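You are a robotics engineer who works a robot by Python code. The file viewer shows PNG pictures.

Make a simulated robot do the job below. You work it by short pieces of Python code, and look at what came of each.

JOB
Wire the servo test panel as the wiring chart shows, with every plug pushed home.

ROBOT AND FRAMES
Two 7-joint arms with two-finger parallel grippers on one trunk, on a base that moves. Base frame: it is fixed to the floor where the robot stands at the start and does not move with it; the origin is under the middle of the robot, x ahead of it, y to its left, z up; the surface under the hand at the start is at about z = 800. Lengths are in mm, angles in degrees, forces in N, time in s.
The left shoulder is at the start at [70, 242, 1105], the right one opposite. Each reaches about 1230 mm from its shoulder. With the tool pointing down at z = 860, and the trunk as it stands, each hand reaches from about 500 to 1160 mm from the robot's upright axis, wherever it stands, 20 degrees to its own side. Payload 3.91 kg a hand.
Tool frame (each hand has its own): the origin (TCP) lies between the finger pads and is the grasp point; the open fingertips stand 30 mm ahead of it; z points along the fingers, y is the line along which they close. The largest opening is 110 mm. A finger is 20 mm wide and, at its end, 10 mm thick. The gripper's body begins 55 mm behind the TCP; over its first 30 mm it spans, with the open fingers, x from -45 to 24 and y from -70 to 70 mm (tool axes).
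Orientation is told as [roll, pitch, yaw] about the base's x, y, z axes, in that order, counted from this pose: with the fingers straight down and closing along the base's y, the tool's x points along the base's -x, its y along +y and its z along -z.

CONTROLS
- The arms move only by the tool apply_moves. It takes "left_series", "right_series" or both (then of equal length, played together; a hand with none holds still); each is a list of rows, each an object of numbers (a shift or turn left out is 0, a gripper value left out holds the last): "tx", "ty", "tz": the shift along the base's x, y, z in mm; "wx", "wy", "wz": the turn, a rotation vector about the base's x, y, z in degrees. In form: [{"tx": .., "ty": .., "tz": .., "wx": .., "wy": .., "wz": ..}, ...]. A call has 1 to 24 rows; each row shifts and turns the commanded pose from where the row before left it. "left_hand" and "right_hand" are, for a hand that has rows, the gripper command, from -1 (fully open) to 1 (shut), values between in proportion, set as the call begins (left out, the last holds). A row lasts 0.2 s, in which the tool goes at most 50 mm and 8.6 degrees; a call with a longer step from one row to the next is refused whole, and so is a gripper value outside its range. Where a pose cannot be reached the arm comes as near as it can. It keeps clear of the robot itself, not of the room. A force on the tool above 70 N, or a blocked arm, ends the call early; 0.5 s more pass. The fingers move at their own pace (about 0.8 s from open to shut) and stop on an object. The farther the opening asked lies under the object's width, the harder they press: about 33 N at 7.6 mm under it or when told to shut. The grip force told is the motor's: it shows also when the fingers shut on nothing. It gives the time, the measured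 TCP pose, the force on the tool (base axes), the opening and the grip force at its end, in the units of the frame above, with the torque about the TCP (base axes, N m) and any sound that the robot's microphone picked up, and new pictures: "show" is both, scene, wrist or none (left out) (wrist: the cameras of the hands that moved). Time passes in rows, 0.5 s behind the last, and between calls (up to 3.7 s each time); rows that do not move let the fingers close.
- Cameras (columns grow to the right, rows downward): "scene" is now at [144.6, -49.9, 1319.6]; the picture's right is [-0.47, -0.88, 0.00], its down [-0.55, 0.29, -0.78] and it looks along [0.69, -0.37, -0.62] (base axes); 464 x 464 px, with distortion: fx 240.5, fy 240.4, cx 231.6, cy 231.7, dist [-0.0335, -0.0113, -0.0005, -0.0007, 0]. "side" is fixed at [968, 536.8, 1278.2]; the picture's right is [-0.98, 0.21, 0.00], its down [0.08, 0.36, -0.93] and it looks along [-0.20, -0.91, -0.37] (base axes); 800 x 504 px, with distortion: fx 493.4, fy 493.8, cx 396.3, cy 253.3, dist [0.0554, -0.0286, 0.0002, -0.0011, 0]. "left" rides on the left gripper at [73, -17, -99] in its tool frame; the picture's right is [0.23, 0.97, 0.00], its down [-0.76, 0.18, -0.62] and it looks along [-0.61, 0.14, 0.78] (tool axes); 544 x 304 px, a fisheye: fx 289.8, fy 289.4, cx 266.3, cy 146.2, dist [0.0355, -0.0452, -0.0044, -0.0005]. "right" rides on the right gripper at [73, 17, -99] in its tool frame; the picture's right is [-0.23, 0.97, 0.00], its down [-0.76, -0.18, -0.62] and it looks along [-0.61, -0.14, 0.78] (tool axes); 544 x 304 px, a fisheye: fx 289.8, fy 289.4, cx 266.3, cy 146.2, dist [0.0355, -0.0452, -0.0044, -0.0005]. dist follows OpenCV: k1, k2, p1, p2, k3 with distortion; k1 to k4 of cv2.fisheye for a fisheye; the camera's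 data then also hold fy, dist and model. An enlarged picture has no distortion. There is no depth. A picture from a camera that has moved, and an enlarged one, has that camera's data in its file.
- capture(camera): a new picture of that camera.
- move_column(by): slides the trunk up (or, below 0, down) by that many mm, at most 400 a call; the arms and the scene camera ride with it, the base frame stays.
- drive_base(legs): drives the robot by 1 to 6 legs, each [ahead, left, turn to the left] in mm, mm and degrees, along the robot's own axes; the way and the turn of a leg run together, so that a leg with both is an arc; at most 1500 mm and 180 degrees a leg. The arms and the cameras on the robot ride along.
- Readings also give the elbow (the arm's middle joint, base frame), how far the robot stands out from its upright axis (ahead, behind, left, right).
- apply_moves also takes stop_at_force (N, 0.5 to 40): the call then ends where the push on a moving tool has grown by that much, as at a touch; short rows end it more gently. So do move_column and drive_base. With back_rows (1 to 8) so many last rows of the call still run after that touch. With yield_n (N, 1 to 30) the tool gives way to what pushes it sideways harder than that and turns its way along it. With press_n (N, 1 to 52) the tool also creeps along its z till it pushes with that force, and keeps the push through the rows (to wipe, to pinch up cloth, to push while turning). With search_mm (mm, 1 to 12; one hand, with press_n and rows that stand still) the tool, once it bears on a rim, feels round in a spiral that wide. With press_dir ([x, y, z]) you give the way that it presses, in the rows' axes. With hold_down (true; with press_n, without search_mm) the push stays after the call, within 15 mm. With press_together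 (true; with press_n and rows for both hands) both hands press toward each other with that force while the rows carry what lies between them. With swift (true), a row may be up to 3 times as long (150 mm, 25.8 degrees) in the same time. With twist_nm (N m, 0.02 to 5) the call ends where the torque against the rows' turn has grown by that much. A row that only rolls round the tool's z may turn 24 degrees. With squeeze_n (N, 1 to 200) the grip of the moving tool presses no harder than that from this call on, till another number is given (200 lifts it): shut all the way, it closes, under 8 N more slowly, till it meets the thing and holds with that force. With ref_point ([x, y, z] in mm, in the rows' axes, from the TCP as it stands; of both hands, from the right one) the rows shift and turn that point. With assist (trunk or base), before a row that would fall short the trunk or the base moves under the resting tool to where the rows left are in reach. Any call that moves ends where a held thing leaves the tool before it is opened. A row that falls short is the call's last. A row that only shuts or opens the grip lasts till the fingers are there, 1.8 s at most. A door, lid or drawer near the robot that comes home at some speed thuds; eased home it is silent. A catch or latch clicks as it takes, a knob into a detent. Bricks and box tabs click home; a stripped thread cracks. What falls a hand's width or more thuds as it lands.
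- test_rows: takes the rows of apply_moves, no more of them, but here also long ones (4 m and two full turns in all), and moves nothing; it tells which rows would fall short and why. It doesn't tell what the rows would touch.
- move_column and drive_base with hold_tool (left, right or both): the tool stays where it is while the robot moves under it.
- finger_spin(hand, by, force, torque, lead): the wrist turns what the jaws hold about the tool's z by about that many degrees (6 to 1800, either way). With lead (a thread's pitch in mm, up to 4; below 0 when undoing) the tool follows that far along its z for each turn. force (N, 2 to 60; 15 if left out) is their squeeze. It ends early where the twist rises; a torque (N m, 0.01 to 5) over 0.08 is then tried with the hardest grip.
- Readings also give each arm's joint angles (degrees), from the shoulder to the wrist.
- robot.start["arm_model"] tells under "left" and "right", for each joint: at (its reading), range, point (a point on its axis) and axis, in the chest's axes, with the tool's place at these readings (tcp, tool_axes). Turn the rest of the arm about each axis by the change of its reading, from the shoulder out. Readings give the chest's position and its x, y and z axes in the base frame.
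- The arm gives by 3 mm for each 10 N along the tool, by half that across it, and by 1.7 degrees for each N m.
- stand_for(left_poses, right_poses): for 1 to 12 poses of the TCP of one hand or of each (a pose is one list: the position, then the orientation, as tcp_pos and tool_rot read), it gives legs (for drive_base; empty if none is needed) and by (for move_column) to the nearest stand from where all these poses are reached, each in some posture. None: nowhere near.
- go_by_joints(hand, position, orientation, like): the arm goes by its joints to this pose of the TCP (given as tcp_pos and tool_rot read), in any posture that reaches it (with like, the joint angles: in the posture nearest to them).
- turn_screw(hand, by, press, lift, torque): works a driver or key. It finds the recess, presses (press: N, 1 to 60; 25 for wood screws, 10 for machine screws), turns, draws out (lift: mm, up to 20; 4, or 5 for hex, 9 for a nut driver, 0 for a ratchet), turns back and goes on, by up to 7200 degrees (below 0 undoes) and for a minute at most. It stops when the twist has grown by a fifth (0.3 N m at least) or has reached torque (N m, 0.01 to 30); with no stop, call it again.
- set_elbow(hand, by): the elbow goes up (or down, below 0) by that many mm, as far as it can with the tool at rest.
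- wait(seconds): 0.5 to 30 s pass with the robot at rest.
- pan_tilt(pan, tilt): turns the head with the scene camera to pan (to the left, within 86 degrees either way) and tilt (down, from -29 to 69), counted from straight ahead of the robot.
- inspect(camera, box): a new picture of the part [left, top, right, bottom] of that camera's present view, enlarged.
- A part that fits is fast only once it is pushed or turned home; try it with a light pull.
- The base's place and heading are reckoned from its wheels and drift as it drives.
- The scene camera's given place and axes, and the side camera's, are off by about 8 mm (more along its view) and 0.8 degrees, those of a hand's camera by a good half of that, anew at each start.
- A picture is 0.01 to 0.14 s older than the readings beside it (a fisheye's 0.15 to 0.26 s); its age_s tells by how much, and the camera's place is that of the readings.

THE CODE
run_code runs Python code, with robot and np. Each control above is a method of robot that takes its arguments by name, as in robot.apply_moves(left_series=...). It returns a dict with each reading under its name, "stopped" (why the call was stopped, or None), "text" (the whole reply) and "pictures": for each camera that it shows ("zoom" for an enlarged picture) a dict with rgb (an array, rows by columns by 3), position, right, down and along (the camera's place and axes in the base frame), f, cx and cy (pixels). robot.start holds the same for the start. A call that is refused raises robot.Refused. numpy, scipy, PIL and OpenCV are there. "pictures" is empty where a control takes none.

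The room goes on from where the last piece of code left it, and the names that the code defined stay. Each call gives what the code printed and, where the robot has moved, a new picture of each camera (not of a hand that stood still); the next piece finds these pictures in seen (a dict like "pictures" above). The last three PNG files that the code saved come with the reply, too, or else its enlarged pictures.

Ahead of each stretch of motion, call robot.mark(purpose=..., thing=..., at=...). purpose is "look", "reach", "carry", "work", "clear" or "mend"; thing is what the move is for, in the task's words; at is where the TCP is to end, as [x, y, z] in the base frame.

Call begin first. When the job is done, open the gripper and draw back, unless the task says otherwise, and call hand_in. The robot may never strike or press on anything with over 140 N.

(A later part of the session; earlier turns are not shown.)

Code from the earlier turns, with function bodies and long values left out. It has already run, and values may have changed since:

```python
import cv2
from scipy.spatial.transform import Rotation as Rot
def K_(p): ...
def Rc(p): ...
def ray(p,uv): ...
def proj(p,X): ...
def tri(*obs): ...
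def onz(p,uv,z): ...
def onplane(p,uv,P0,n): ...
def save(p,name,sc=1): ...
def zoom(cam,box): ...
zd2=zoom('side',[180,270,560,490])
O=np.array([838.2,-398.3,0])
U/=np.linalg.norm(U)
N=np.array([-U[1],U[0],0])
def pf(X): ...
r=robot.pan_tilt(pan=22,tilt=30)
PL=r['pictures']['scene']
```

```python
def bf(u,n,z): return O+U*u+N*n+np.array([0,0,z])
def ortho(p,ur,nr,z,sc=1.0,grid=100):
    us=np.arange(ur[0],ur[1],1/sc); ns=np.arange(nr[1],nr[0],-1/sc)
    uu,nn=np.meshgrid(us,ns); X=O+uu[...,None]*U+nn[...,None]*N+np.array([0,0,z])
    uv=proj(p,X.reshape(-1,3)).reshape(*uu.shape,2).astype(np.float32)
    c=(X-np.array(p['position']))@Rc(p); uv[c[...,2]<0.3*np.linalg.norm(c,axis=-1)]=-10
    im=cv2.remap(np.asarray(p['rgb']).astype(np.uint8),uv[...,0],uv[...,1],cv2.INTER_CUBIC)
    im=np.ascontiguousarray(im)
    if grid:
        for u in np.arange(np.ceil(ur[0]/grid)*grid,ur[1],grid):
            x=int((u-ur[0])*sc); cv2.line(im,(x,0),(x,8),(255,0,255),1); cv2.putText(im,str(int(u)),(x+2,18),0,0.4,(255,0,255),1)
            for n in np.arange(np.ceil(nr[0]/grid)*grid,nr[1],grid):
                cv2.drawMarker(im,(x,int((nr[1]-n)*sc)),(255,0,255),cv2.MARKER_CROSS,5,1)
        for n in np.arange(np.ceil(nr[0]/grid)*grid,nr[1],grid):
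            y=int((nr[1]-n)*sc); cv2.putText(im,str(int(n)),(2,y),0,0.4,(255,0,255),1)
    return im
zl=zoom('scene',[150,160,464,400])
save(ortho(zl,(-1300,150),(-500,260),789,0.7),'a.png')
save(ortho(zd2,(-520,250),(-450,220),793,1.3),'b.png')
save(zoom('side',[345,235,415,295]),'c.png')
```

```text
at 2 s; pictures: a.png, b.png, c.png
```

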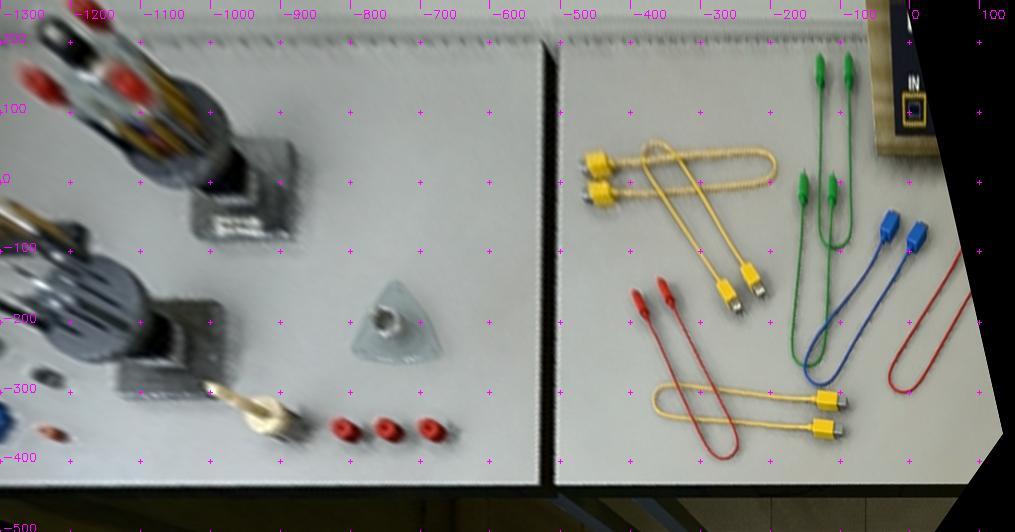

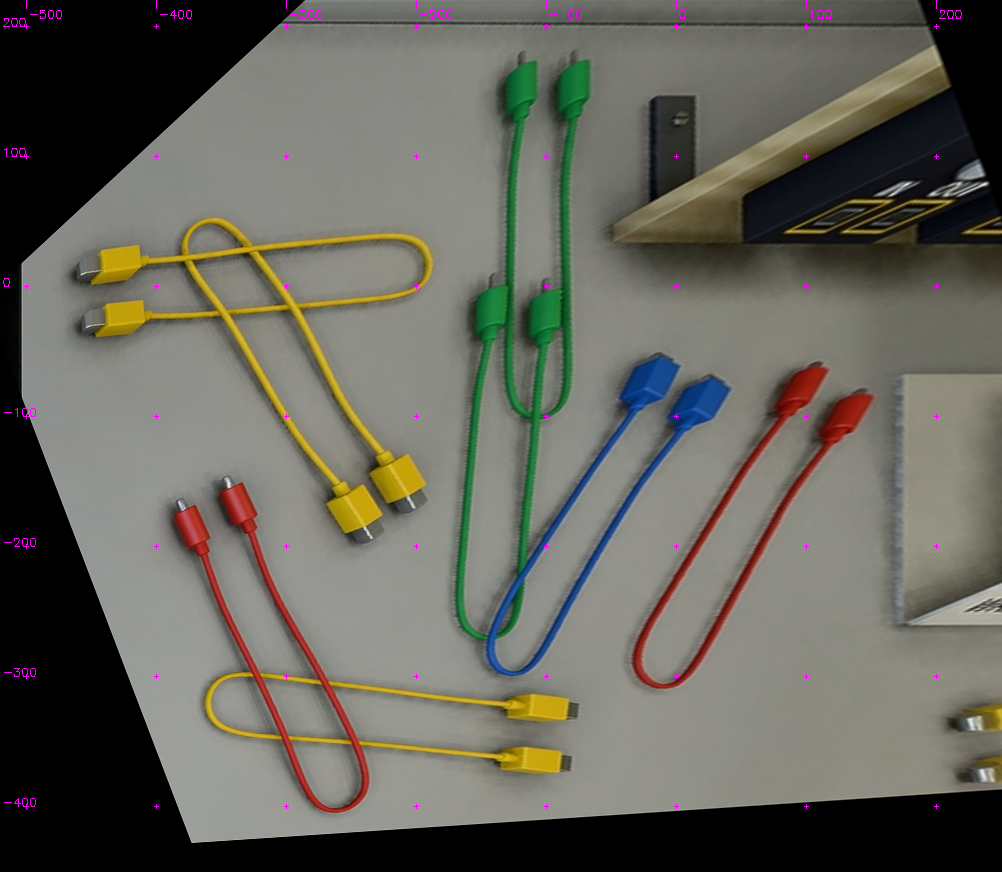

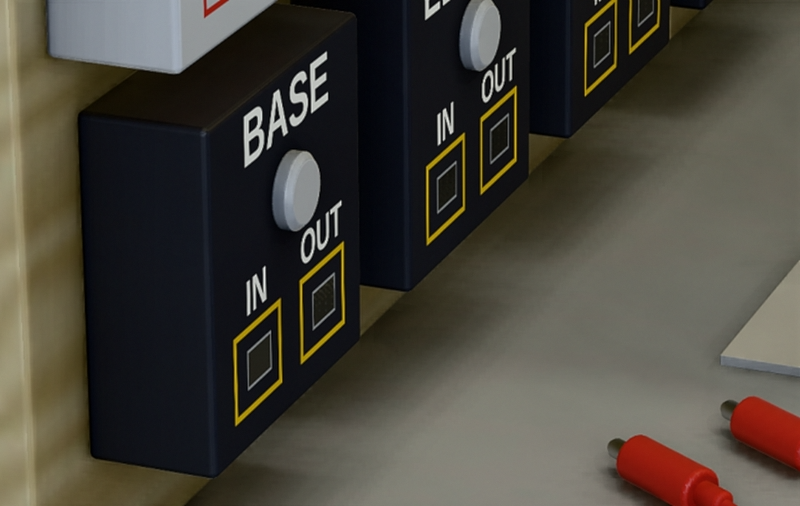

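```python
from scipy.optimize import least_squares
AM=robot.start['arm_model']
def rotm(ax,deg):
    ax=np.array(ax,float);ax/=np.linalg.norm(ax); a=np.radians(deg)
    Kx=np.array([[0,-ax[2],ax[1]],[ax[2],0,-ax[0]],[-ax[1],ax[0],0]]); return np.eye(3)+np.sin(a)*Kx+(1-np.cos(a))*Kx@Kx
def fk(h,q):
    m=AM[h];R=np.eye(3);t=np.zeros(3);P=[];A=[]
    for i in range(7):
        p=np.array(m['point'][i]);P.append(R@p+t);A.append(R@np.array(m['axis'][i]));Ri=rotm(m['axis'][i],q[i]-m['at'][i])
        t=R@(p-Ri@p)+t;R=R@Ri
    return R@np.array(m['tcp'])+t,R@np.array(m['tool_axes']).T,np.array(P),np.array(A)
R0=np.diag([-1.,1,-1])
def rpy2R(r): return Rot.from_euler('xyz',r,degrees=True).as_matrix()@R0
def R2rpy(R): return Rot.from_matrix(R@R0.T).as_euler('xyz',degrees=True)
def ik(h,p,R,q0,chest,Rch,w=0.02):
    pc=Rch.T@(np.array(p)-chest);Rt=Rch.T@R; rg=np.array(AM[h]['range']); q=np.clip(np.array(q0,float),rg[:,0]+1,rg[:,1]-1)
    for it in range(150):
        t,Rr,P,A=fk(h,q)
        e=np.r_[(pc-t)/300,Rot.from_matrix(Rt@Rr.T).as_rotvec()]
        if np.linalg.norm(e)<1e-4: break
        J=np.vstack([np.cross(A,t-P).T/300,A.T])
        mid=rg.mean(1);hf=(rg[:,1]-rg[:,0])/2;x=(q-mid)/hf
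        W=np.ones(7)
        for _ in range(2):
            Jw=J*W; dq=W*(Jw.T@np.linalg.solve(Jw@Jw.T+1e-3*np.eye(6),e))
            W=np.where((np.abs(x)>0.97)&(np.sign(dq)==np.sign(x)),0.02,W)
        dq*=min(1,0.3/np.abs(dq).max()); q=np.clip(q+np.degrees(dq),rg[:,0]+1,rg[:,1]-1)
    return q,np.linalg.norm(e[:3])*300,np.degrees(np.linalg.norm(e[3:]))
ZV=np.array([0,0,1.])
def toolR(head,tilt):
    # head: plug heading, degrees to the left of the panel normal N; tilt: fingers lean forward along the heading
    a=np.degrees(np.arctan2(N[1],N[0]))+head
    return rotm(ZV,a)@rotm([0,1,0],-tilt)@R0
print(toolR(0,30).T.round(2).tolist(),R2rpy(toolR(0,30)))
for h in('left','right'):
    t,R,P,A=fk(h,AM[h]['at']);print(np.linalg.norm(np.diff(P,axis=0),axis=1),np.linalg.norm(t-P[5]))
T={'A':(-430,0,820,90),'B':(-230,-160,820,-150),'B+':(-230,-160,820,210),'C':(-115,-345,820,-90),'D':(262,-350,820,90),'R2':(-355,-180,820,25),'G2':(-100,135,820,0),'Bl':(0,-90,820,-30),'S0':(0,-35,872,0),'S560':(552,-35,985,0),'S530':(550,-35,872,0)}
for (bu,bn,dz) in [(126,-919,0),(60,-880,200),(60,-880,300)]:
    Rch=rotm(ZV,-33.23); chest=bf(bu,bn,1104.6+dz)+Rch@np.array([11,-5,0])
    print(bu,bn,dz)
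    for k,(u,n,z,hd) in T.items():
        s=k
        for h in('left','right'):
            q0=np.array([60,30,-60,80,-60,70,-111+0.]) if h=='left' else np.array([60,30,-60,80,-60,70,-111.])
            q,e1,e2=ik(h,bf(u,n,z),toolR(hd,30),AM[h]['at'],chest,Rch)
            s+=f' | {h} {np.round(q).astype(int)} {e1:.0f} {e2:.0f}'
        print(s)
```

```text
[[-0.72, 0.47, -0.5], [0.55, 0.84, 0.0], [0.42, -0.27, -0.87]] [ -0.  -30.  -33.2]
[ 86.7 162.2 380.4 163.9 339.5  55. ] 189.93140867165704
[ 86.6 162.2 380.5 164.  339.5  55. ] 190.03120796332377
126 -919 0
A | left [  90   48 -105   72 -113   89  -63] 0 0 | right [  96  -11 -115   46  -87   35 -171] 250 42
B | left [  33   14    4   98  -48  114 -171] 227 90 | right [ 81 -22 -90  37 -82 111  31] 3 0
B+ | left [  33   14    4   98  -48  114 -171] 227 90 | right [ 81 -22 -90  37 -82 111  31] 3 0
C | left [ 121   54 -146  136 -115   27 -171] 57 16 | right [  96   -8 -109   92  -80  100    7] 0 0
D | left [  96    3 -109  104  -84  100    9] 0 0 | right [ 121   40 -146  134 -108   19 -171] 27 8
R2 | left [  85   72  -98  114 -126   70 -104] 0 0 | right [  92  -19 -107   68 -111   62 -109] 0 0
G2 | left [  83   32  -92   70 -114   60 -135] 0 0 | right [  86  -11 -104   36 -106   60 -125] 0 0
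Bl | left [  80   44  -91  106 -116   60 -143] 0 0 | right [  94    8 -109   88 -113   83  -66] 0 0
S0 | left [  88   38  -95   99 -120   71 -112] 0 0 | right [  96   12 -106   86 -114   69  -98] 0 0
S560 | left [  97  -20  -97   48 -107   77 -109] 0 0 | right [ 101   60 -101   98 -104   65 -139] 0 0
S530 | left [  90  -20 -101   48 -112   72 -106] 0 0 | right [  95   60 -104   97 -110   57 -135] 0 0
60 -880 200
A | left [  78   44 -108   73 -117   80  -51] 0 0 | right [  85  -10 -116   49 -104   27 -171] 217 35
B | left [  41   39  -48  111  -88  114 -171] 218 97 | right [  75  -16 -111   46  -72   94   31] 0 0
B+ | left [  41   39  -48  111  -88  114 -171] 218 97 | right [  75  -16 -111   46  -72   94   31] 0 0
C | left [  99   45 -146  125 -128   17 -171] 15 4 | right [  76   -2 -112   94 -100   99   11] 0 0
D | left [  80   -6 -117   92  -95   95   12] 0 0 | right [  98   48 -146  125 -130   17 -171] 20 6
R2 | left [  72   64 -106  112 -144   62  -86] 0 0 | right [  77  -14 -113   72 -128   58 -100] 0 0
G2 | left [  73   26  -98   67 -124   50 -124] 0 0 | right [  76   -4 -108   44 -117   52 -116] 0 0
Bl | left [  70   36 -100  100 -134   51 -130] 0 0 | right [  79   13 -112   89 -129   78  -61] 0 0
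S0 | left [  77   31 -103   96 -134   64 -100] 0 0 | right [  83   18 -110   90 -130   63  -91] 0 0
S560 | left [  79  -22  -96   43 -125   74 -102] 82 6 | right [  91   65 -108   98 -113   49 -136] 0 0
S530 | left [  63  -22  -78   39 -152   74 -108] 101 7 | right [  84   61 -112   93 -120   40 -131] 0 0
60 -880 300
A | left [  71   39 -108   63 -118   74  -51] 0 0 | right [  75  -18 -123   44 -106   21 -171] 100 28
B | left [  92   29 -146   80 -163  -44 -171] 167 41 | right [  66  -21 -110   30  -79   93   23] 0 0
B+ | left [  92   29 -146   80 -163  -44 -171] 167 41 | right [  66  -21 -110   30  -79   93   23] 0 0
C | left [  89   41 -146  115 -132   12 -171] 7 2 | right [  67   -2 -113   86 -109   98    7] 0 0
D | left [  71   -7 -119   84 -102   92    9] 0 0 | right [  89   44 -146  116 -134   11 -171] 10 3
R2 | left [  65   59 -108  104 -151   57  -81] 0 0 | right [  69  -16 -116   63 -133   53 -101] 0 0
G2 | left [  67   22  -99   57 -126   43 -125] 0 0 | right [  67  -11 -107   26 -116   44 -123] 0 0
Bl | left [  65   33 -102   92 -139   44 -129] 0 0 | right [  72   11 -113   81 -135   74  -61] 0 0
S0 | left [  71   28 -105   89 -140   59  -98] 0 0 | right [  75   15 -111   83 -135   59  -91] 0 0
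S560 | left [  64  -22  -77   40 -152   75 -108] 100 7 | right [  84   62 -112   94 -119   41 -132] 0 0
S530 | left [  63  -22  -96   32 -140   63 -102] 132 7 | right [  77   57 -114   86 -125   33 -126] 0 0
at 2 s; pictures: none, as the robot has not moved
```

```python
def brief(r,h=None):
    s=f"t={r['t']} stopped={r['stopped']}"
    for k in (['left','right'] if h is None else [h]):
        s+=f"\n {k}: pf={pf(r[k+'_tcp_pos'])} rot={r[k+'_tool_rot']} F(unz)={pv(r[k+'_ft_force'])} T={r[k+'_ft_torque']} w={r[k+'_width']} gf={r[k+'_finger_force']} q={np.round(r[k+'_joint angles']).astype(int)}"
    ex=[k for k in r if k not in robot.start and k!='pictures']
    for k in ex: s+=f"\n {k}: {r[k]}"
    print(s)
def pv(v): v=np.array(v,float); return np.array([v@U,v@N,v[2]])
robot.mark(purpose='reach',thing='servo test panel',at=[725,-395,1465])
r=robot.move_column(by=200)
r=robot.drive_base(legs=[[84,98,-33.3]])
print(r['text'])
robot.mark(purpose='look',thing='fifth yellow cable and a free place for the wiring chart',at=r['left_tcp_pos'])
r=robot.pan_tilt(pan=-35,tilt=38); brief(r); LAST=r
PR=r['pictures']['scene']; save(PR,'a.png',2)
```

```text
t: 6.7
left_tcp_pos: [725.5, -395.2, 1465.1]
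left_tool_rot: [0.2, 0.1, -33.1]
left_ft_force: [0.6, -0.3, -0.1]
left_ft_torque: [-0.01, 0.0, 0.01]
left_width: 110.3
left_finger_force: 0.0
left_joint angles: [110.6, 19.1, -79.8, 83.6, -72.0, 108.1, -110.8]
left_elbow: [785.4, 86.5, 1494.0]
right_tcp_pos: [288.8, -682.7, 1405.4]
right_tool_rot: [0.1, 0.1, -33.2]
right_ft_force: [-0.6, 0.4, -0.6]
right_ft_torque: [0.04, 0.02, -0.02]
right_width: 110.1
right_finger_force: 0.1
right_joint angles: [121.4, 80.1, -89.5, 114.0, -71.4, 115.8, -141.8]
right_elbow: [-163.5, -675.2, 1372.7]
trunk travel left (down, up): [-749.0, 191.0]
robot x, y, heading: [106.1, 69.0, -33.0]
stands out: [829.0, 270.0, 466.0, 857.0]
chest position: [113.2, 57.0, 1302.9]
chest axes: [[0.837, -0.5471, -0.0085], [0.5471, 0.837, 0.004], [0.0049, -0.008, 1.0]]
head pan, tilt: [22.0, 30.0]
t=8.4 stopped=None
 left: pf=[  61.4  -96.6 1464.1] rot=[0.1, 0.1, -33.1] F(unz)=[ 0.4 -0.4  0.6] T=[0.01, 0.0, -0.03] w=110.3 gf=0.0 q=[ 111   19  -80   84  -72  108 -111]
 right: pf=[ 537.1 -303.  1403.4] rot=[0.0, 0.1, -33.2] F(unz)=[-0.1 -0.6  0.2] T=[0.03, -0.02, 0.0] w=110.1 gf=0.0 q=[ 121   80  -90  114  -71  116 -142]
at 8 s; pictures: scene, right, left, side, a.png
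```

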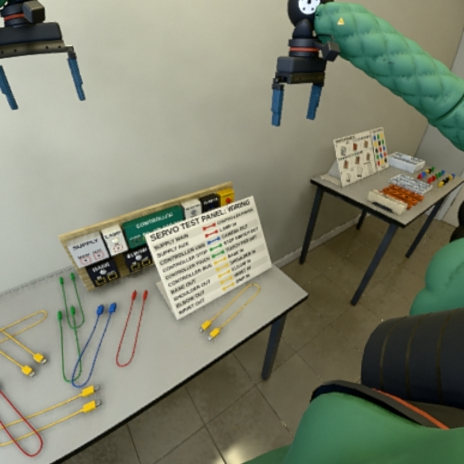

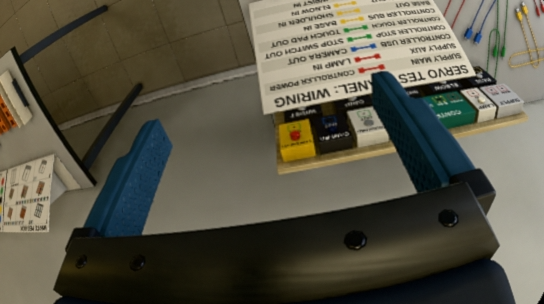

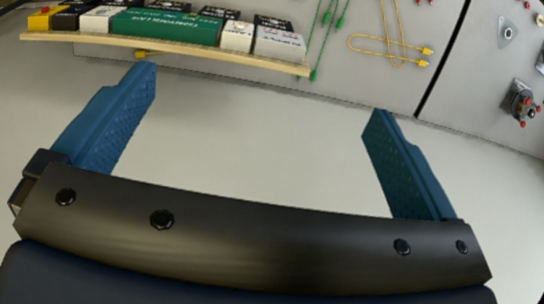

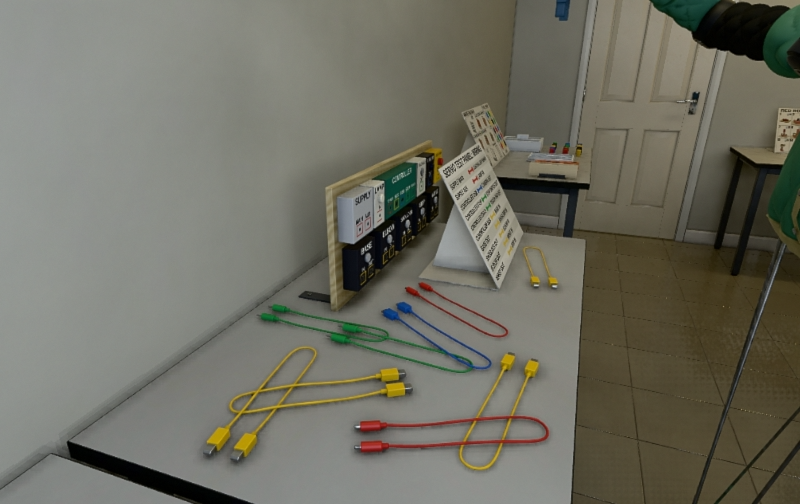

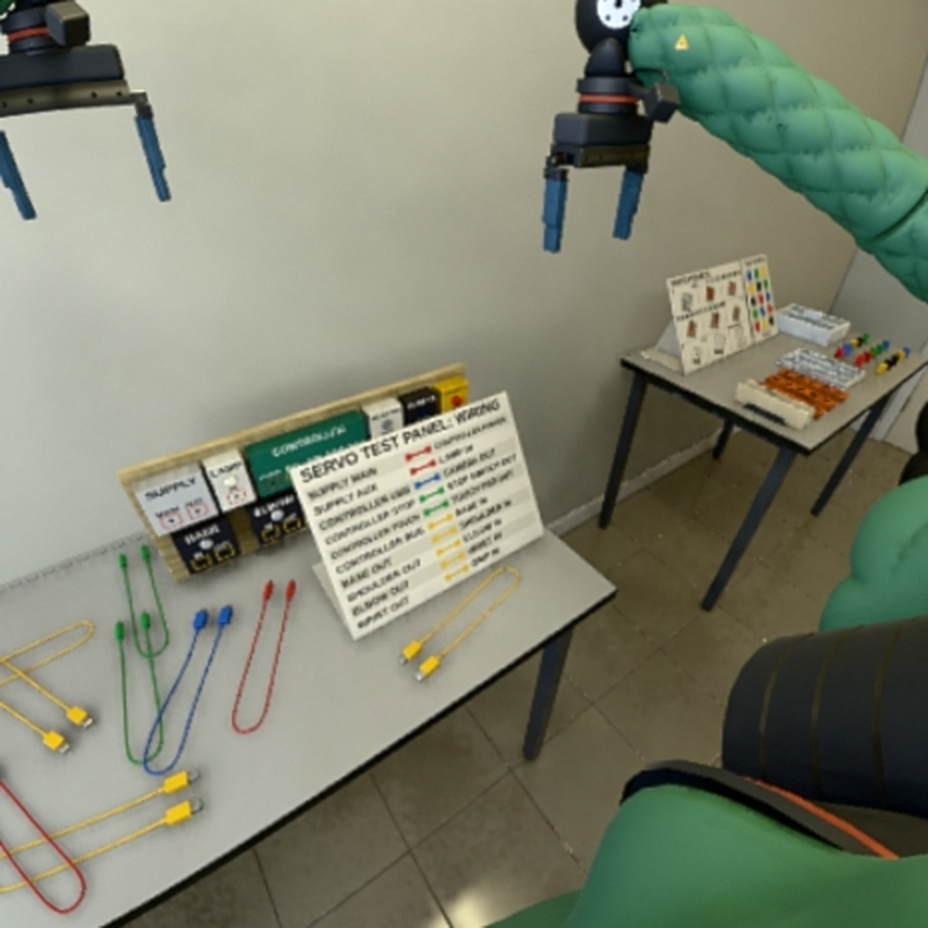

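```python
z1=zoom('left',[50,0,230,110]); z2=zoom('left',[200,0,380,120])
save(ortho(z1,(100,700),(0,300),795,1.4),'a.png'); save(z1,'b.png',1.5); save(z2,'c.png',1.5)
ZL1=z1;ZL2=z2
```

```text
at 8 s; pictures: a.png, b.png, c.png
```

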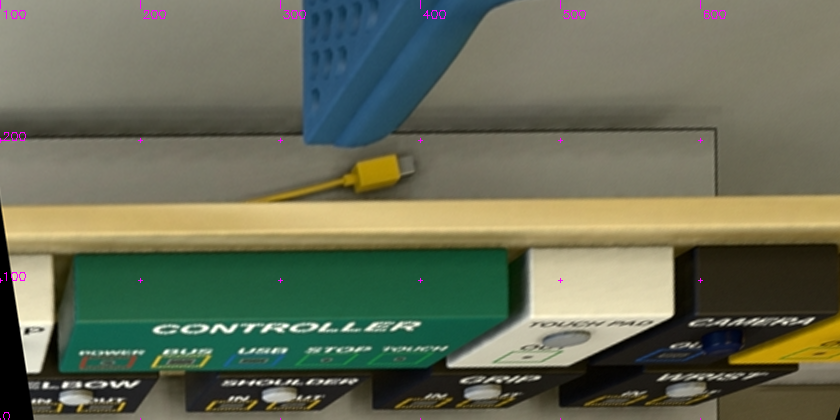

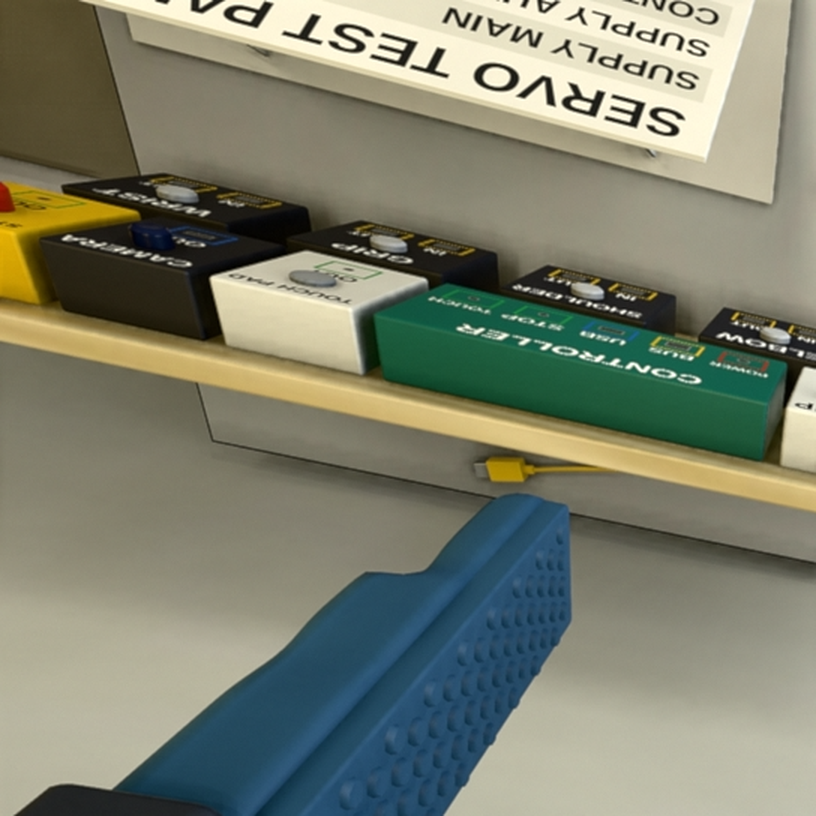

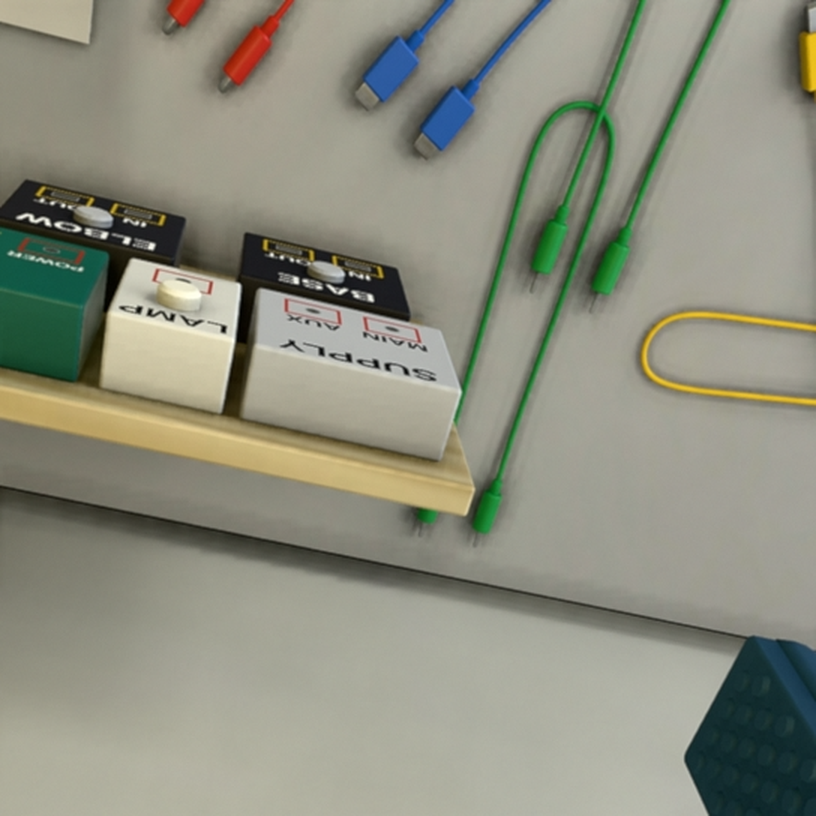

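```python
ZR1=zoom('right',[235,0,525,180]); ZS1=zoom('scene',[50,170,290,330]); ZL3=zoom('left',[330,0,544,170])
save(ZR1,'a.png',1.7);save(ZS1,'b.png',2);save(ortho(ZL3,(-1000,-150),(-450,260),789,1.1),'c.png')
```

```text
at 8 s; pictures: a.png, b.png, c.png
```

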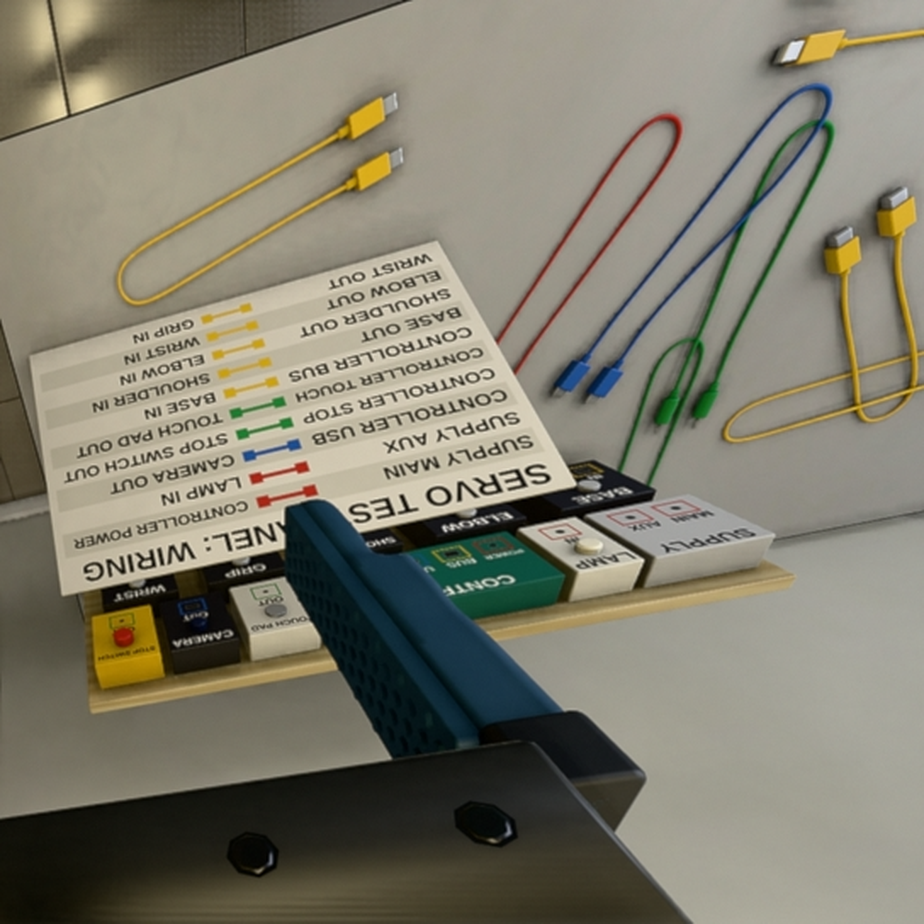

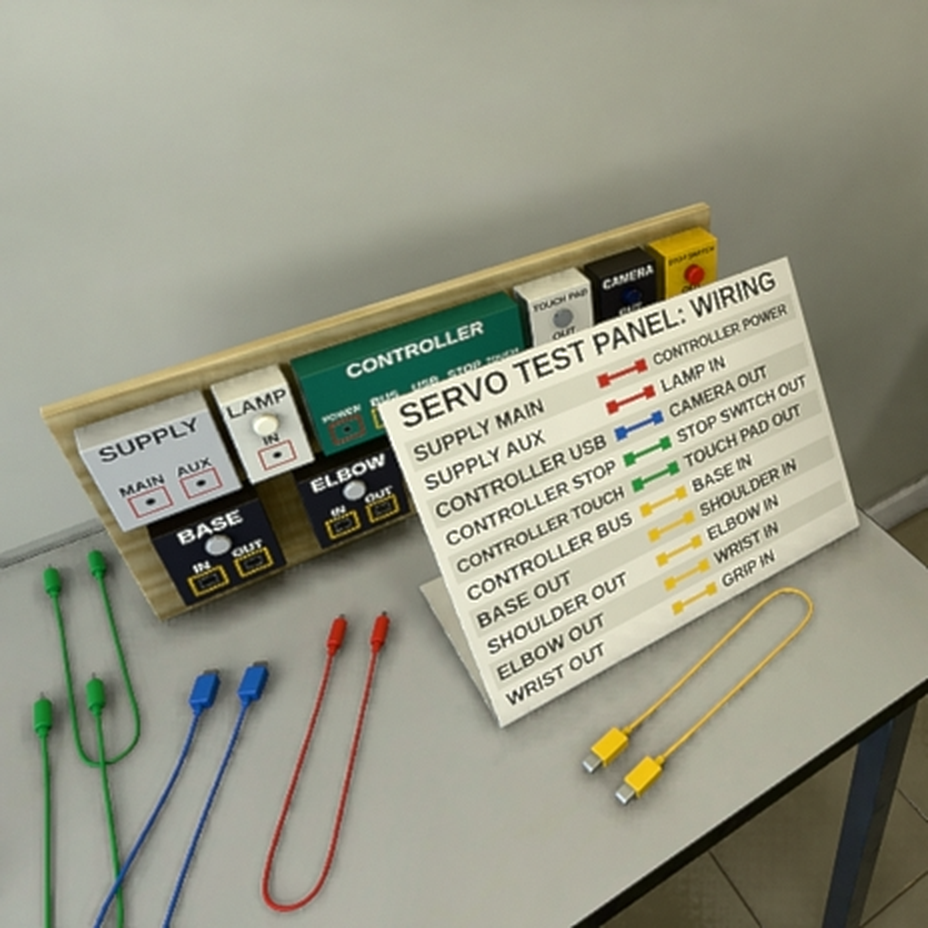

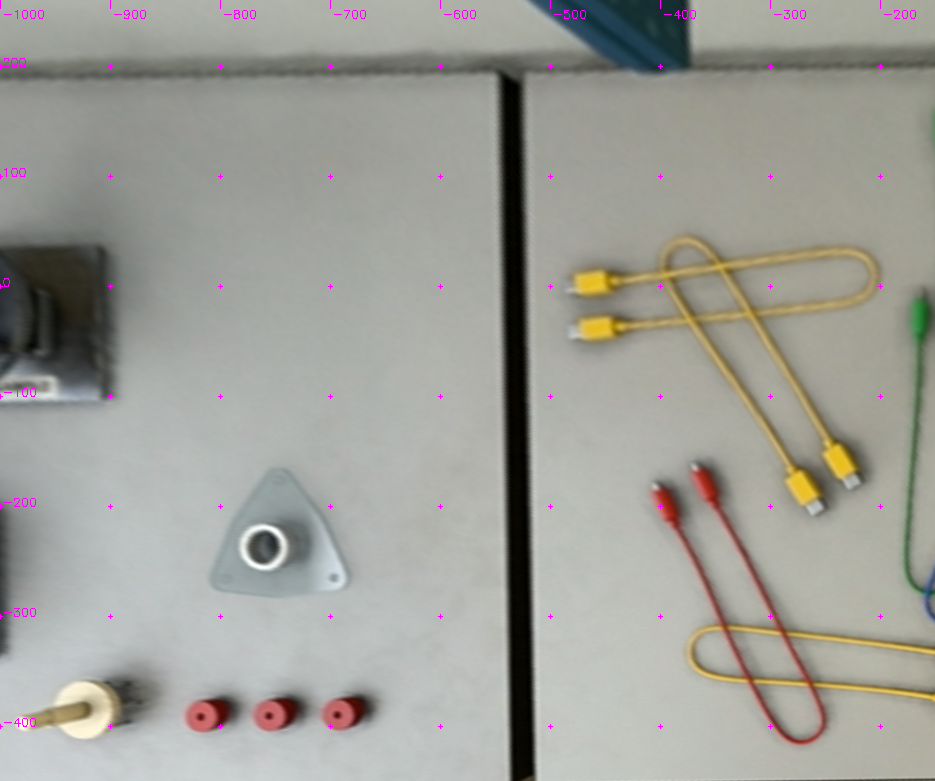

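```python
def sc(uv,s): return ((uv[0]+0.5)/s-0.5,(uv[1]+0.5)/s-0.5)
ob={'chTL':[(ZR1,sc((578,487),1.7)),(ZS1,sc((376,397),2)),(ZL1,sc((706,159),1.5))],
'chTR':[(ZR1,sc((61,597),1.7)),(ZS1,sc((787,257),2))],
'chBL':[(ZR1,sc((437,241),1.7)),(ZS1,sc((501,726),2))],
'chBR':[(ZR1,sc((31,355),1.7)),(ZS1,sc((859,525),2))],
'MAIN':[(ZR1,sc((675,508),1.7)),(ZS1,sc((150,501),2)),(ZL2,sc((391,329),1.5))],
'AUX':[(ZR1,sc((630,517),1.7)),(ZS1,sc((201,482),2)),(ZL2,sc((312,311),1.5))],
'LAMP':[(ZR1,sc((558,532),1.7)),(ZS1,sc((277,454),2)),(ZL2,sc((183,281),1.5))],
'blue1':[(ZR1,sc((604,381),1.7)),(ZS1,sc((205,689),2)),(ZL2,sc((447,116),1.5))],
'blue2':[(ZR1,sc((572,376),1.7)),(ZS1,sc((254,680),2)),(ZL2,sc((390,68),1.5))],
'green':[(ZR1,sc((706,401),1.7)),(ZS1,sc((43,714),2)),(ZL2,sc((610,266),1.5))],
'boardTLback':[(ZR1,sc((794,587),1.7)),(ZL2,sc((468,515),1.5))],
}
for k,o in ob.items():
    X,e=tri(*o); s=f'{k} {pf(X)} {e}'
    if len(o)==3: X,e=tri(o[0],o[2]); s+=f'  wrists {pf(X)} {e}'
    print(s)
ZW=zoom('scene',[250,220,350,300]); save(ZW,'a.png',1.5)
save(zoom('scene',[0,0,110,130]),'b.png',1.5); ZG=zoom('scene',[245,0,355,135]); save(ZG,'c.png',1.5)
```

```text
chTL [ 170.5 -117.3 1068.6] [1.6, 5.9, 4.8]  wrists [ 166.4 -115.5 1066. ] [0.1, 0.1]
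chTR [ 593.9 -109.9 1057.5] [6.7, 6.7]
chBL [ 172.5 -269.7  806.6] [1.8, 1.8]
chBR [ 592.2 -263.3  796.8] [3.8, 3.8]
MAIN [-10.3 -11.2 969.5] [2.4, 5.8, 4.8]  wrists [-15.5  -8.8 966. ] [1.5, 1.5]
AUX [ 29.8 -10.7 969.3] [2.7, 6.1, 4.8]  wrists [ 24.9  -8.3 966.3] [1.6, 1.6]
LAMP [ 93.7  -8.8 967.5] [2.3, 5.9, 4.4]  wrists [ 89.7  -6.7 965.3] [1.0, 1.0]
blue1 [-33.  -87.1 806.7] [2.9, 4.8, 4.6]  wrists [-38.8 -85.3 799.3] [1.7, 1.7]
blue2 [   4.9 -102.   807.2] [2.5, 5.1, 4.5]  wrists [  -0.  -100.4  801.7] [1.5, 1.5]
green [-154.   -35.4  808.4] [5.0, 5.0, 5.7]  wrists [-163.4  -32.2  797. ] [3.2, 3.2]
boardTLback [ -60.3   38.5 1058.3] [1.9, 1.9]
at 8 s; pictures: a.png, b.png, c.png
```

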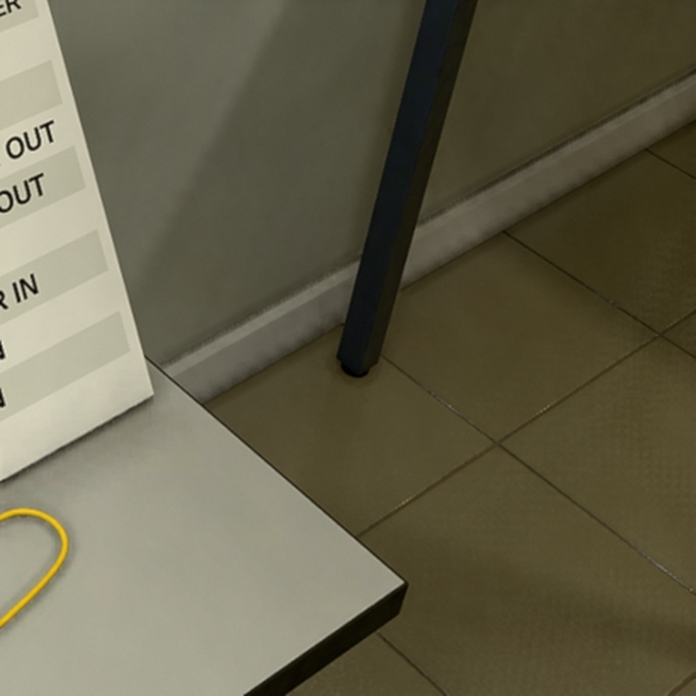

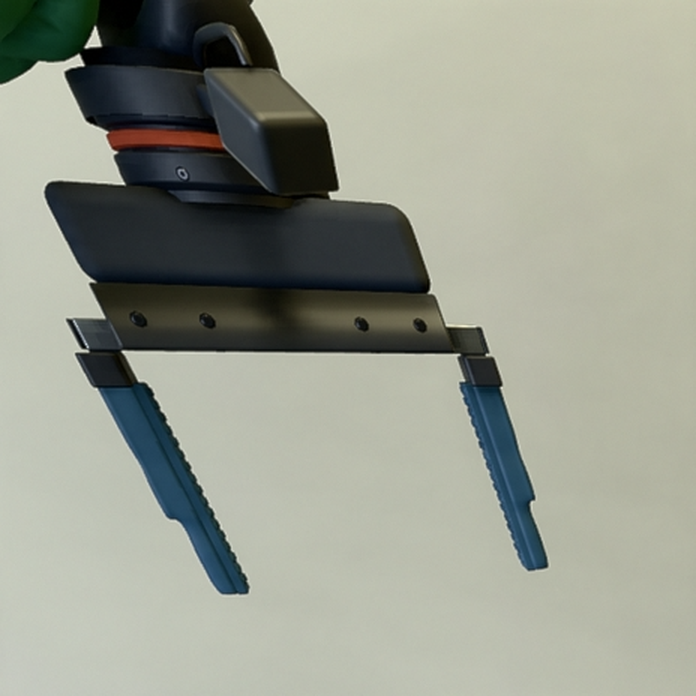

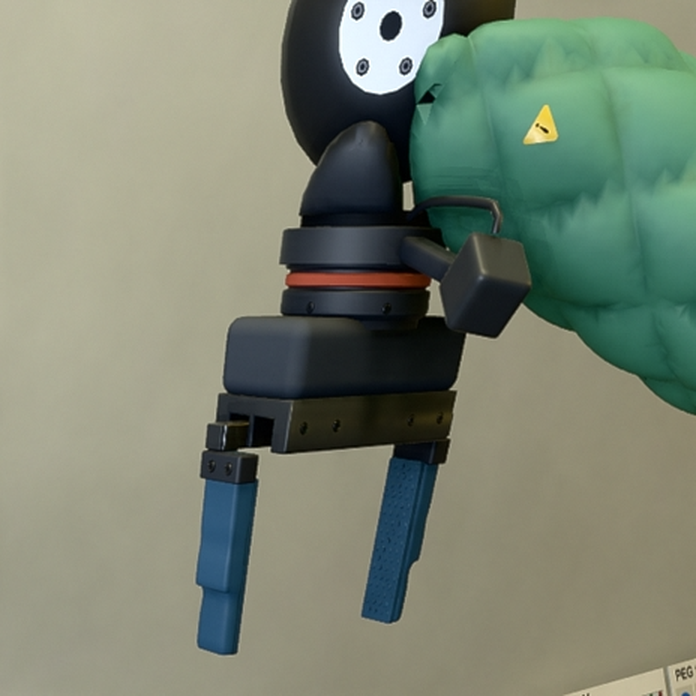

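```python
ZH=zoom('scene',[0,0,110,130])
def pose(r,h): return np.array(r[h+'_tcp_pos'],float),rpy2R(r[h+'_tool_rot'])
p,R=pose(LAST,'left')
for k,(uv,x) in {'barL':((90,284),22),'barR':((437,294),22),'barLb':((122,349),22),'barRb':((457,353),22),'housL':((45,185),24),'housR':((408,210),24),'tipLout':((212,592),10),'tipLin':((232,595),10),'tipRout':((548,568),10),'tipRin':((528,570),10),'stepL':((165,516),10),'stepR':((535,498),10),'baseL':((99,388),10),'baseLin':((128,388),10),'cam':((300,193),75)}.items():
    X=onplane(ZH,sc(uv,1.5),p+R[:,0]*x,R[:,0]); print(k,R.T@(X-p))
for uv in[(205,404),(502,232),(648,150)]: print(pf(onz(ZW,sc(uv,1.5),0)))
print(pf(onz(ZW,sc((408,583),1.5),795)),pf(onz(ZW,sc((355,372),1.5),0)))
for uv in[(213,441),(568,515)]: print('table back',pf(onz(ZL1,sc(uv,1.5),795)))
for uv in[(468,515),(474,489),(100,420),(100,397)]: print('board top',pf(onz(ZL2,sc(uv,1.5),1058)))
```

```text
barL [ 22.   44.2 -71.5]
barR [ 22. -67. -71.]
barLb [ 22.   44.7 -52.6]
barRb [ 22.  -66.7 -51.4]
housL [ 24.   42.3 -97.9]
housR [ 24.  -66.9 -96.9]
tipLout [10.  57.9 30.9]
tipLin [10.  51.7 32.7]
tipRout [ 10.  -74.9  33.4]
tipRin [ 10.  -65.8  33.5]
stepL [10.  59.8  2.2]
stepR [ 10.  -79.5   3.9]
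baseL [ 10.   58.7 -40.6]
baseLin [ 10.   50.  -40.5]
cam [ 75.  -30.4 -96.1]
[1213.3  190.     0. ]
[1780.6  189.5    0. ]
[2109.2  185.5    0. ]
[ 614.3 -444.6  795. ] [1407.9  121.3    0. ]
table back [610.3 208.6 795. ]
table back [316.8 206.8 795. ]
board top [ -59.7   40.5 1058. ]
board top [ -58.3   27.6 1058. ]
board top [ 113.6   34.8 1058. ]
board top [ 114.9   24.6 1058. ]
at 8 s; pictures: 040_zoom.png
```

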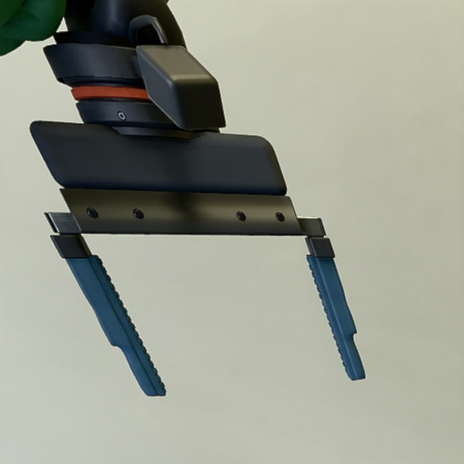

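```python
YN=np.degrees(np.arctan2(N[1],N[0]))
HD={'left':0.,'right':0.}
def s2pose(s): return bf(*s[:3]),rpy2R([s[5],-s[4],s[3]+YN])
def pose2s(p,R,near=0):
    e=R2rpy(R); hd=e[2]-YN; hd=near+((hd-near+180)%360-180); return np.r_[pf(p),hd,-e[1],e[0]]
def cur(h):
    s=pose2s(*pose(LAST,h),HD[h]); return s
def mkrows(ss):
    rows=[];ps=[s2pose(s) for s in ss]
    for (p0,Ra),(p1,Rb) in zip(ps[:-1],ps[1:]):
        d=p1-p0;w=np.degrees(Rot.from_matrix(Rb@Ra.T).as_rotvec())
        rows.append(dict(zip(['tx','ty','tz','wx','wy','wz'],[round(float(x),3) for x in np.r_[d,w]])))
    return rows
def curve(s0,wps,v=45,w=8,blend=2.0,n=None):
    P=[np.array(s0,float)]+[np.array(x[:6],float) for x in wps]; T=[0.]
    for a,b,x in zip(P[:-1],P[1:],wps):
        ang=np.degrees(np.linalg.norm(Rot.from_matrix(s2pose(b)[1]@s2pose(a)[1].T).as_rotvec())); ang=max(ang,np.linalg.norm(b[3:]-a[3:]))
        vv=x[6] if len(x)>6 else v
        T.append(T[-1]+max(np.linalg.norm(b[:3]-a[:3])/vv,ang/w,1e-3))
    P=np.array(P);tot=T[-1]+blend; n=n or max(1,int(np.ceil(tot-1e-6)))
    out=[]
    for t in np.linspace(0,tot,n+1):
        tt=np.linspace(t-blend,t,41); out.append([np.interp(tt,T,P[:,i]).mean() for i in range(6)])
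    return np.array(out)
def check(h,ss):
    ch=np.array(LAST['chest position']);Rch=np.array(LAST['chest axes']).T; q=np.array(LAST[h+'_joint angles']);Q=[];worst=0;E=[]
    for s in ss:
        q,e1,e2=ik(h,*s2pose(s),q,ch,Rch);Q.append(q);worst=max(worst,e1+e2); E.append(pf(ch+Rch@fk(h,q)[2][3]))
    Q=np.array(Q);print(' ik worst',round(worst,1),'min',Q.min(0).round().astype(int),'max',Q.max(0).round().astype(int),'elbow end',E[-1].round())
def test(h,ss):
    k=max(1,int(np.ceil((len(ss)-1)/24))); s2=list(ss[::k]); 
    if (len(ss)-1)%k: s2.append(ss[-1])
    r=robot.test_rows(**{h+'_series':mkrows(s2[:25])}); print(' test:',r['text'])
def grip(w): return float(np.clip(1-2*w/110.,-1,1))
def run(h,ss,hand=None,quiet=False,**kw):
    global LAST
    rows=mkrows(ss); nc=int(np.ceil(len(rows)/24)); per=int(np.ceil(len(rows)/nc))
    for i in range(nc):
        a={h+'_series':rows[i*per:(i+1)*per]}
        if hand is not None: a[h+'_hand']=hand
        r=robot.apply_moves(**a,**kw); LAST=r
        HD[h]=ss[min((i+1)*per,len(ss)-1)][3]; HD[h]=cur(h)[3]
        if r['stopped']: break
    if not quiet: brief(r,h)
    return r
def go(h,wps,hand=None,v=45,w=8,blend=2.0,quiet=False,**kw): return run(h,curve(cur(h),wps,v,w,blend),hand,quiet,**kw)
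def mark(purpose,thing,s): robot.mark(purpose=purpose,thing=thing,at=[float(x) for x in bf(*s[:3]).round(1)])
# chart: top edge middle, facing -n
def chart_s(top,yaw,back=0,depth=6,inpl=20):
    # yaw: turn of the chart (ccw) from its own place; returns the tool state
    Rz=rotm(ZV,yaw); d=Rz@(-0.5*N-0.866*ZV); uu=Rz@U
    z=np.cos(np.radians(inpl))*d+np.sin(np.radians(inpl))*uu; x=np.cos(np.radians(inpl))*uu-np.sin(np.radians(inpl))*d
    R=np.array([x,np.cross(z,x),z]).T
    return pose2s(bf(*top)+d*depth-z*back,R,90+yaw)
TOP0=np.array([379,-113,1063.])
g=chart_s(TOP0,0); pre=chart_s(TOP0,0,back=90); print(g,pre)
ss=curve(cur('left'),[pre,g]); check('left',ss); test('left',ss)
# parking: footprint centre (-655,-40), facing +u+n
cen=np.array([-652,-40.]); fd=np.array([np.cos(np.radians(30)),np.sin(np.radians(30))])
TOPP=np.r_[cen-fd*55,1063]; print(TOPP)
up=np.array([0,0,150,0,0,0])
s3=curve(g,[g+up*0.5,chart_s([300,-230,1213],10),chart_s([-200,-260,1213],70),chart_s(TOPP,120)+up,chart_s(TOPP,120)]);print(len(s3)); check('left',np.vstack([ss,s3])); test('left',np.vstack([ss,s3]))
```

```text
[ 379.  -116.  1057.8  100.3  -17.2   31.6] [ 348.2  -73.7 1131.   100.3  -17.2   31.6]
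 ik worst 0.0 min [  85   -8  -93   55  -72   79 -112] max [110  18 -80  82 -55 108 -24] elbow end [-123. -266. 1257.]
 test: every row is in reach
[-699.6  -67.5 1063. ]
35
 ik worst 0.0 min [  85   -8 -108   55  -75   45 -112] max [110  82 -80 129 -55 108  42] elbow end [-755. -658. 1309.]
 test: every row is in reach
at 8 s; pictures: scene, side
```

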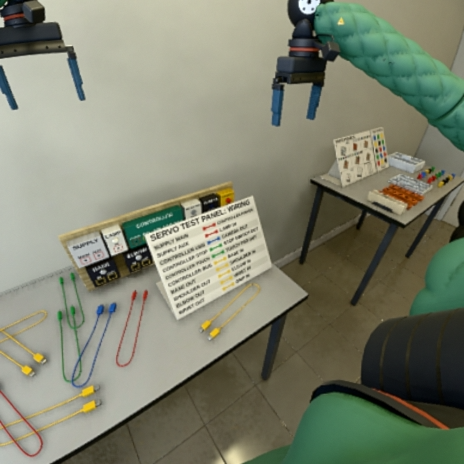

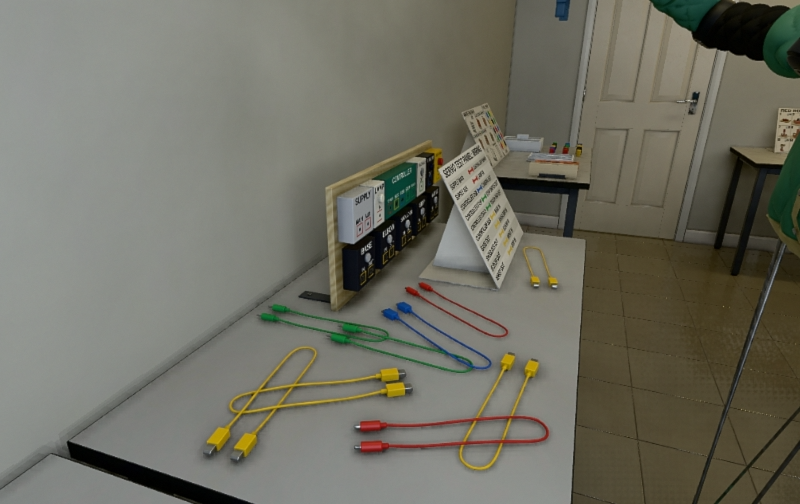

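```python
mark('reach','wiring chart',g)
r=go('left',[pre],hand=grip(50))
ZL4=zoom('left',[120,0,420,200]); 
im=np.array(ZL4['rgb']).copy()
for uu in(250,300,379,450): cv2.drawMarker(im,tuple(int(x) for x in proj(ZL4,bf(uu,TOP0[1],TOP0[2]))),(255,0,255),cv2.MARKER_CROSS,12,1)
save(im,'a.png',1.5)
```

```text
t=12.7 stopped=None
 left: pf=[ 344.4  -73.2 1133.5] rot=[31.6, 17.0, 67.0] F(unz)=[-0.2  0.3 -1. ] T=[0.01, 0.01, 0.04] w=49.6 gf=0.0 q=[ 94  -5 -98  58 -48  81 -27]
 left joints allow a turn about the tool's z of: [150.0, -220.0]
at 13 s; pictures: scene, left, side, a.png
```

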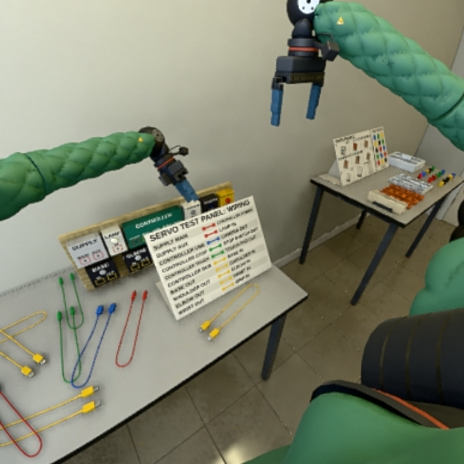

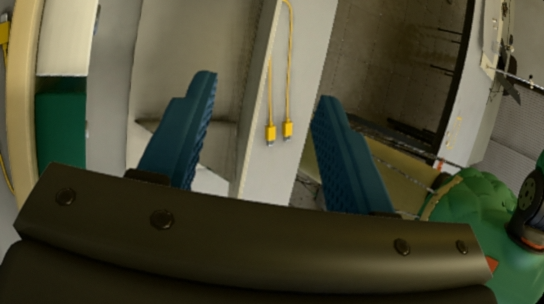

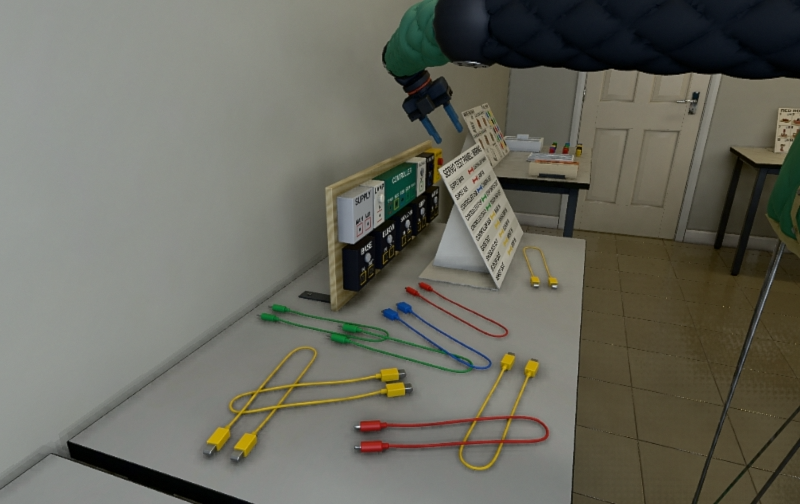

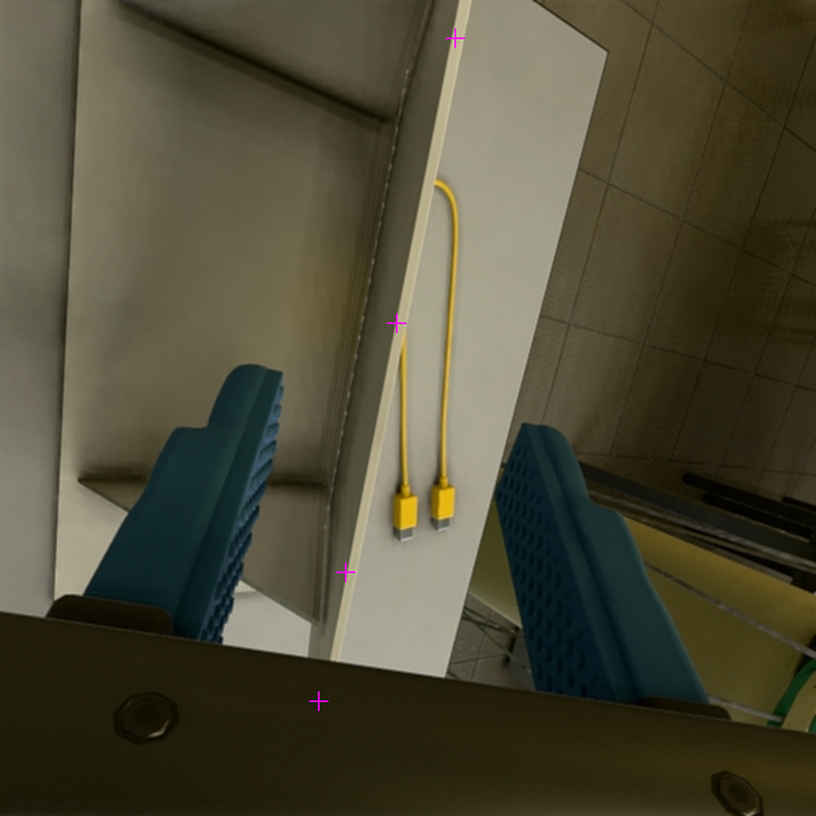

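```python
ZL5=zoom('left',[0,0,120,260]); save(ZL5,'a.png',1.5); save(ortho(ZL5,(-100,500),(-50,260),798,1.6,50),'b.png')
r=robot.capture(camera='left'); print(r['text'])
```

```text
taken
at 13 s; pictures: a.png, b.png
```

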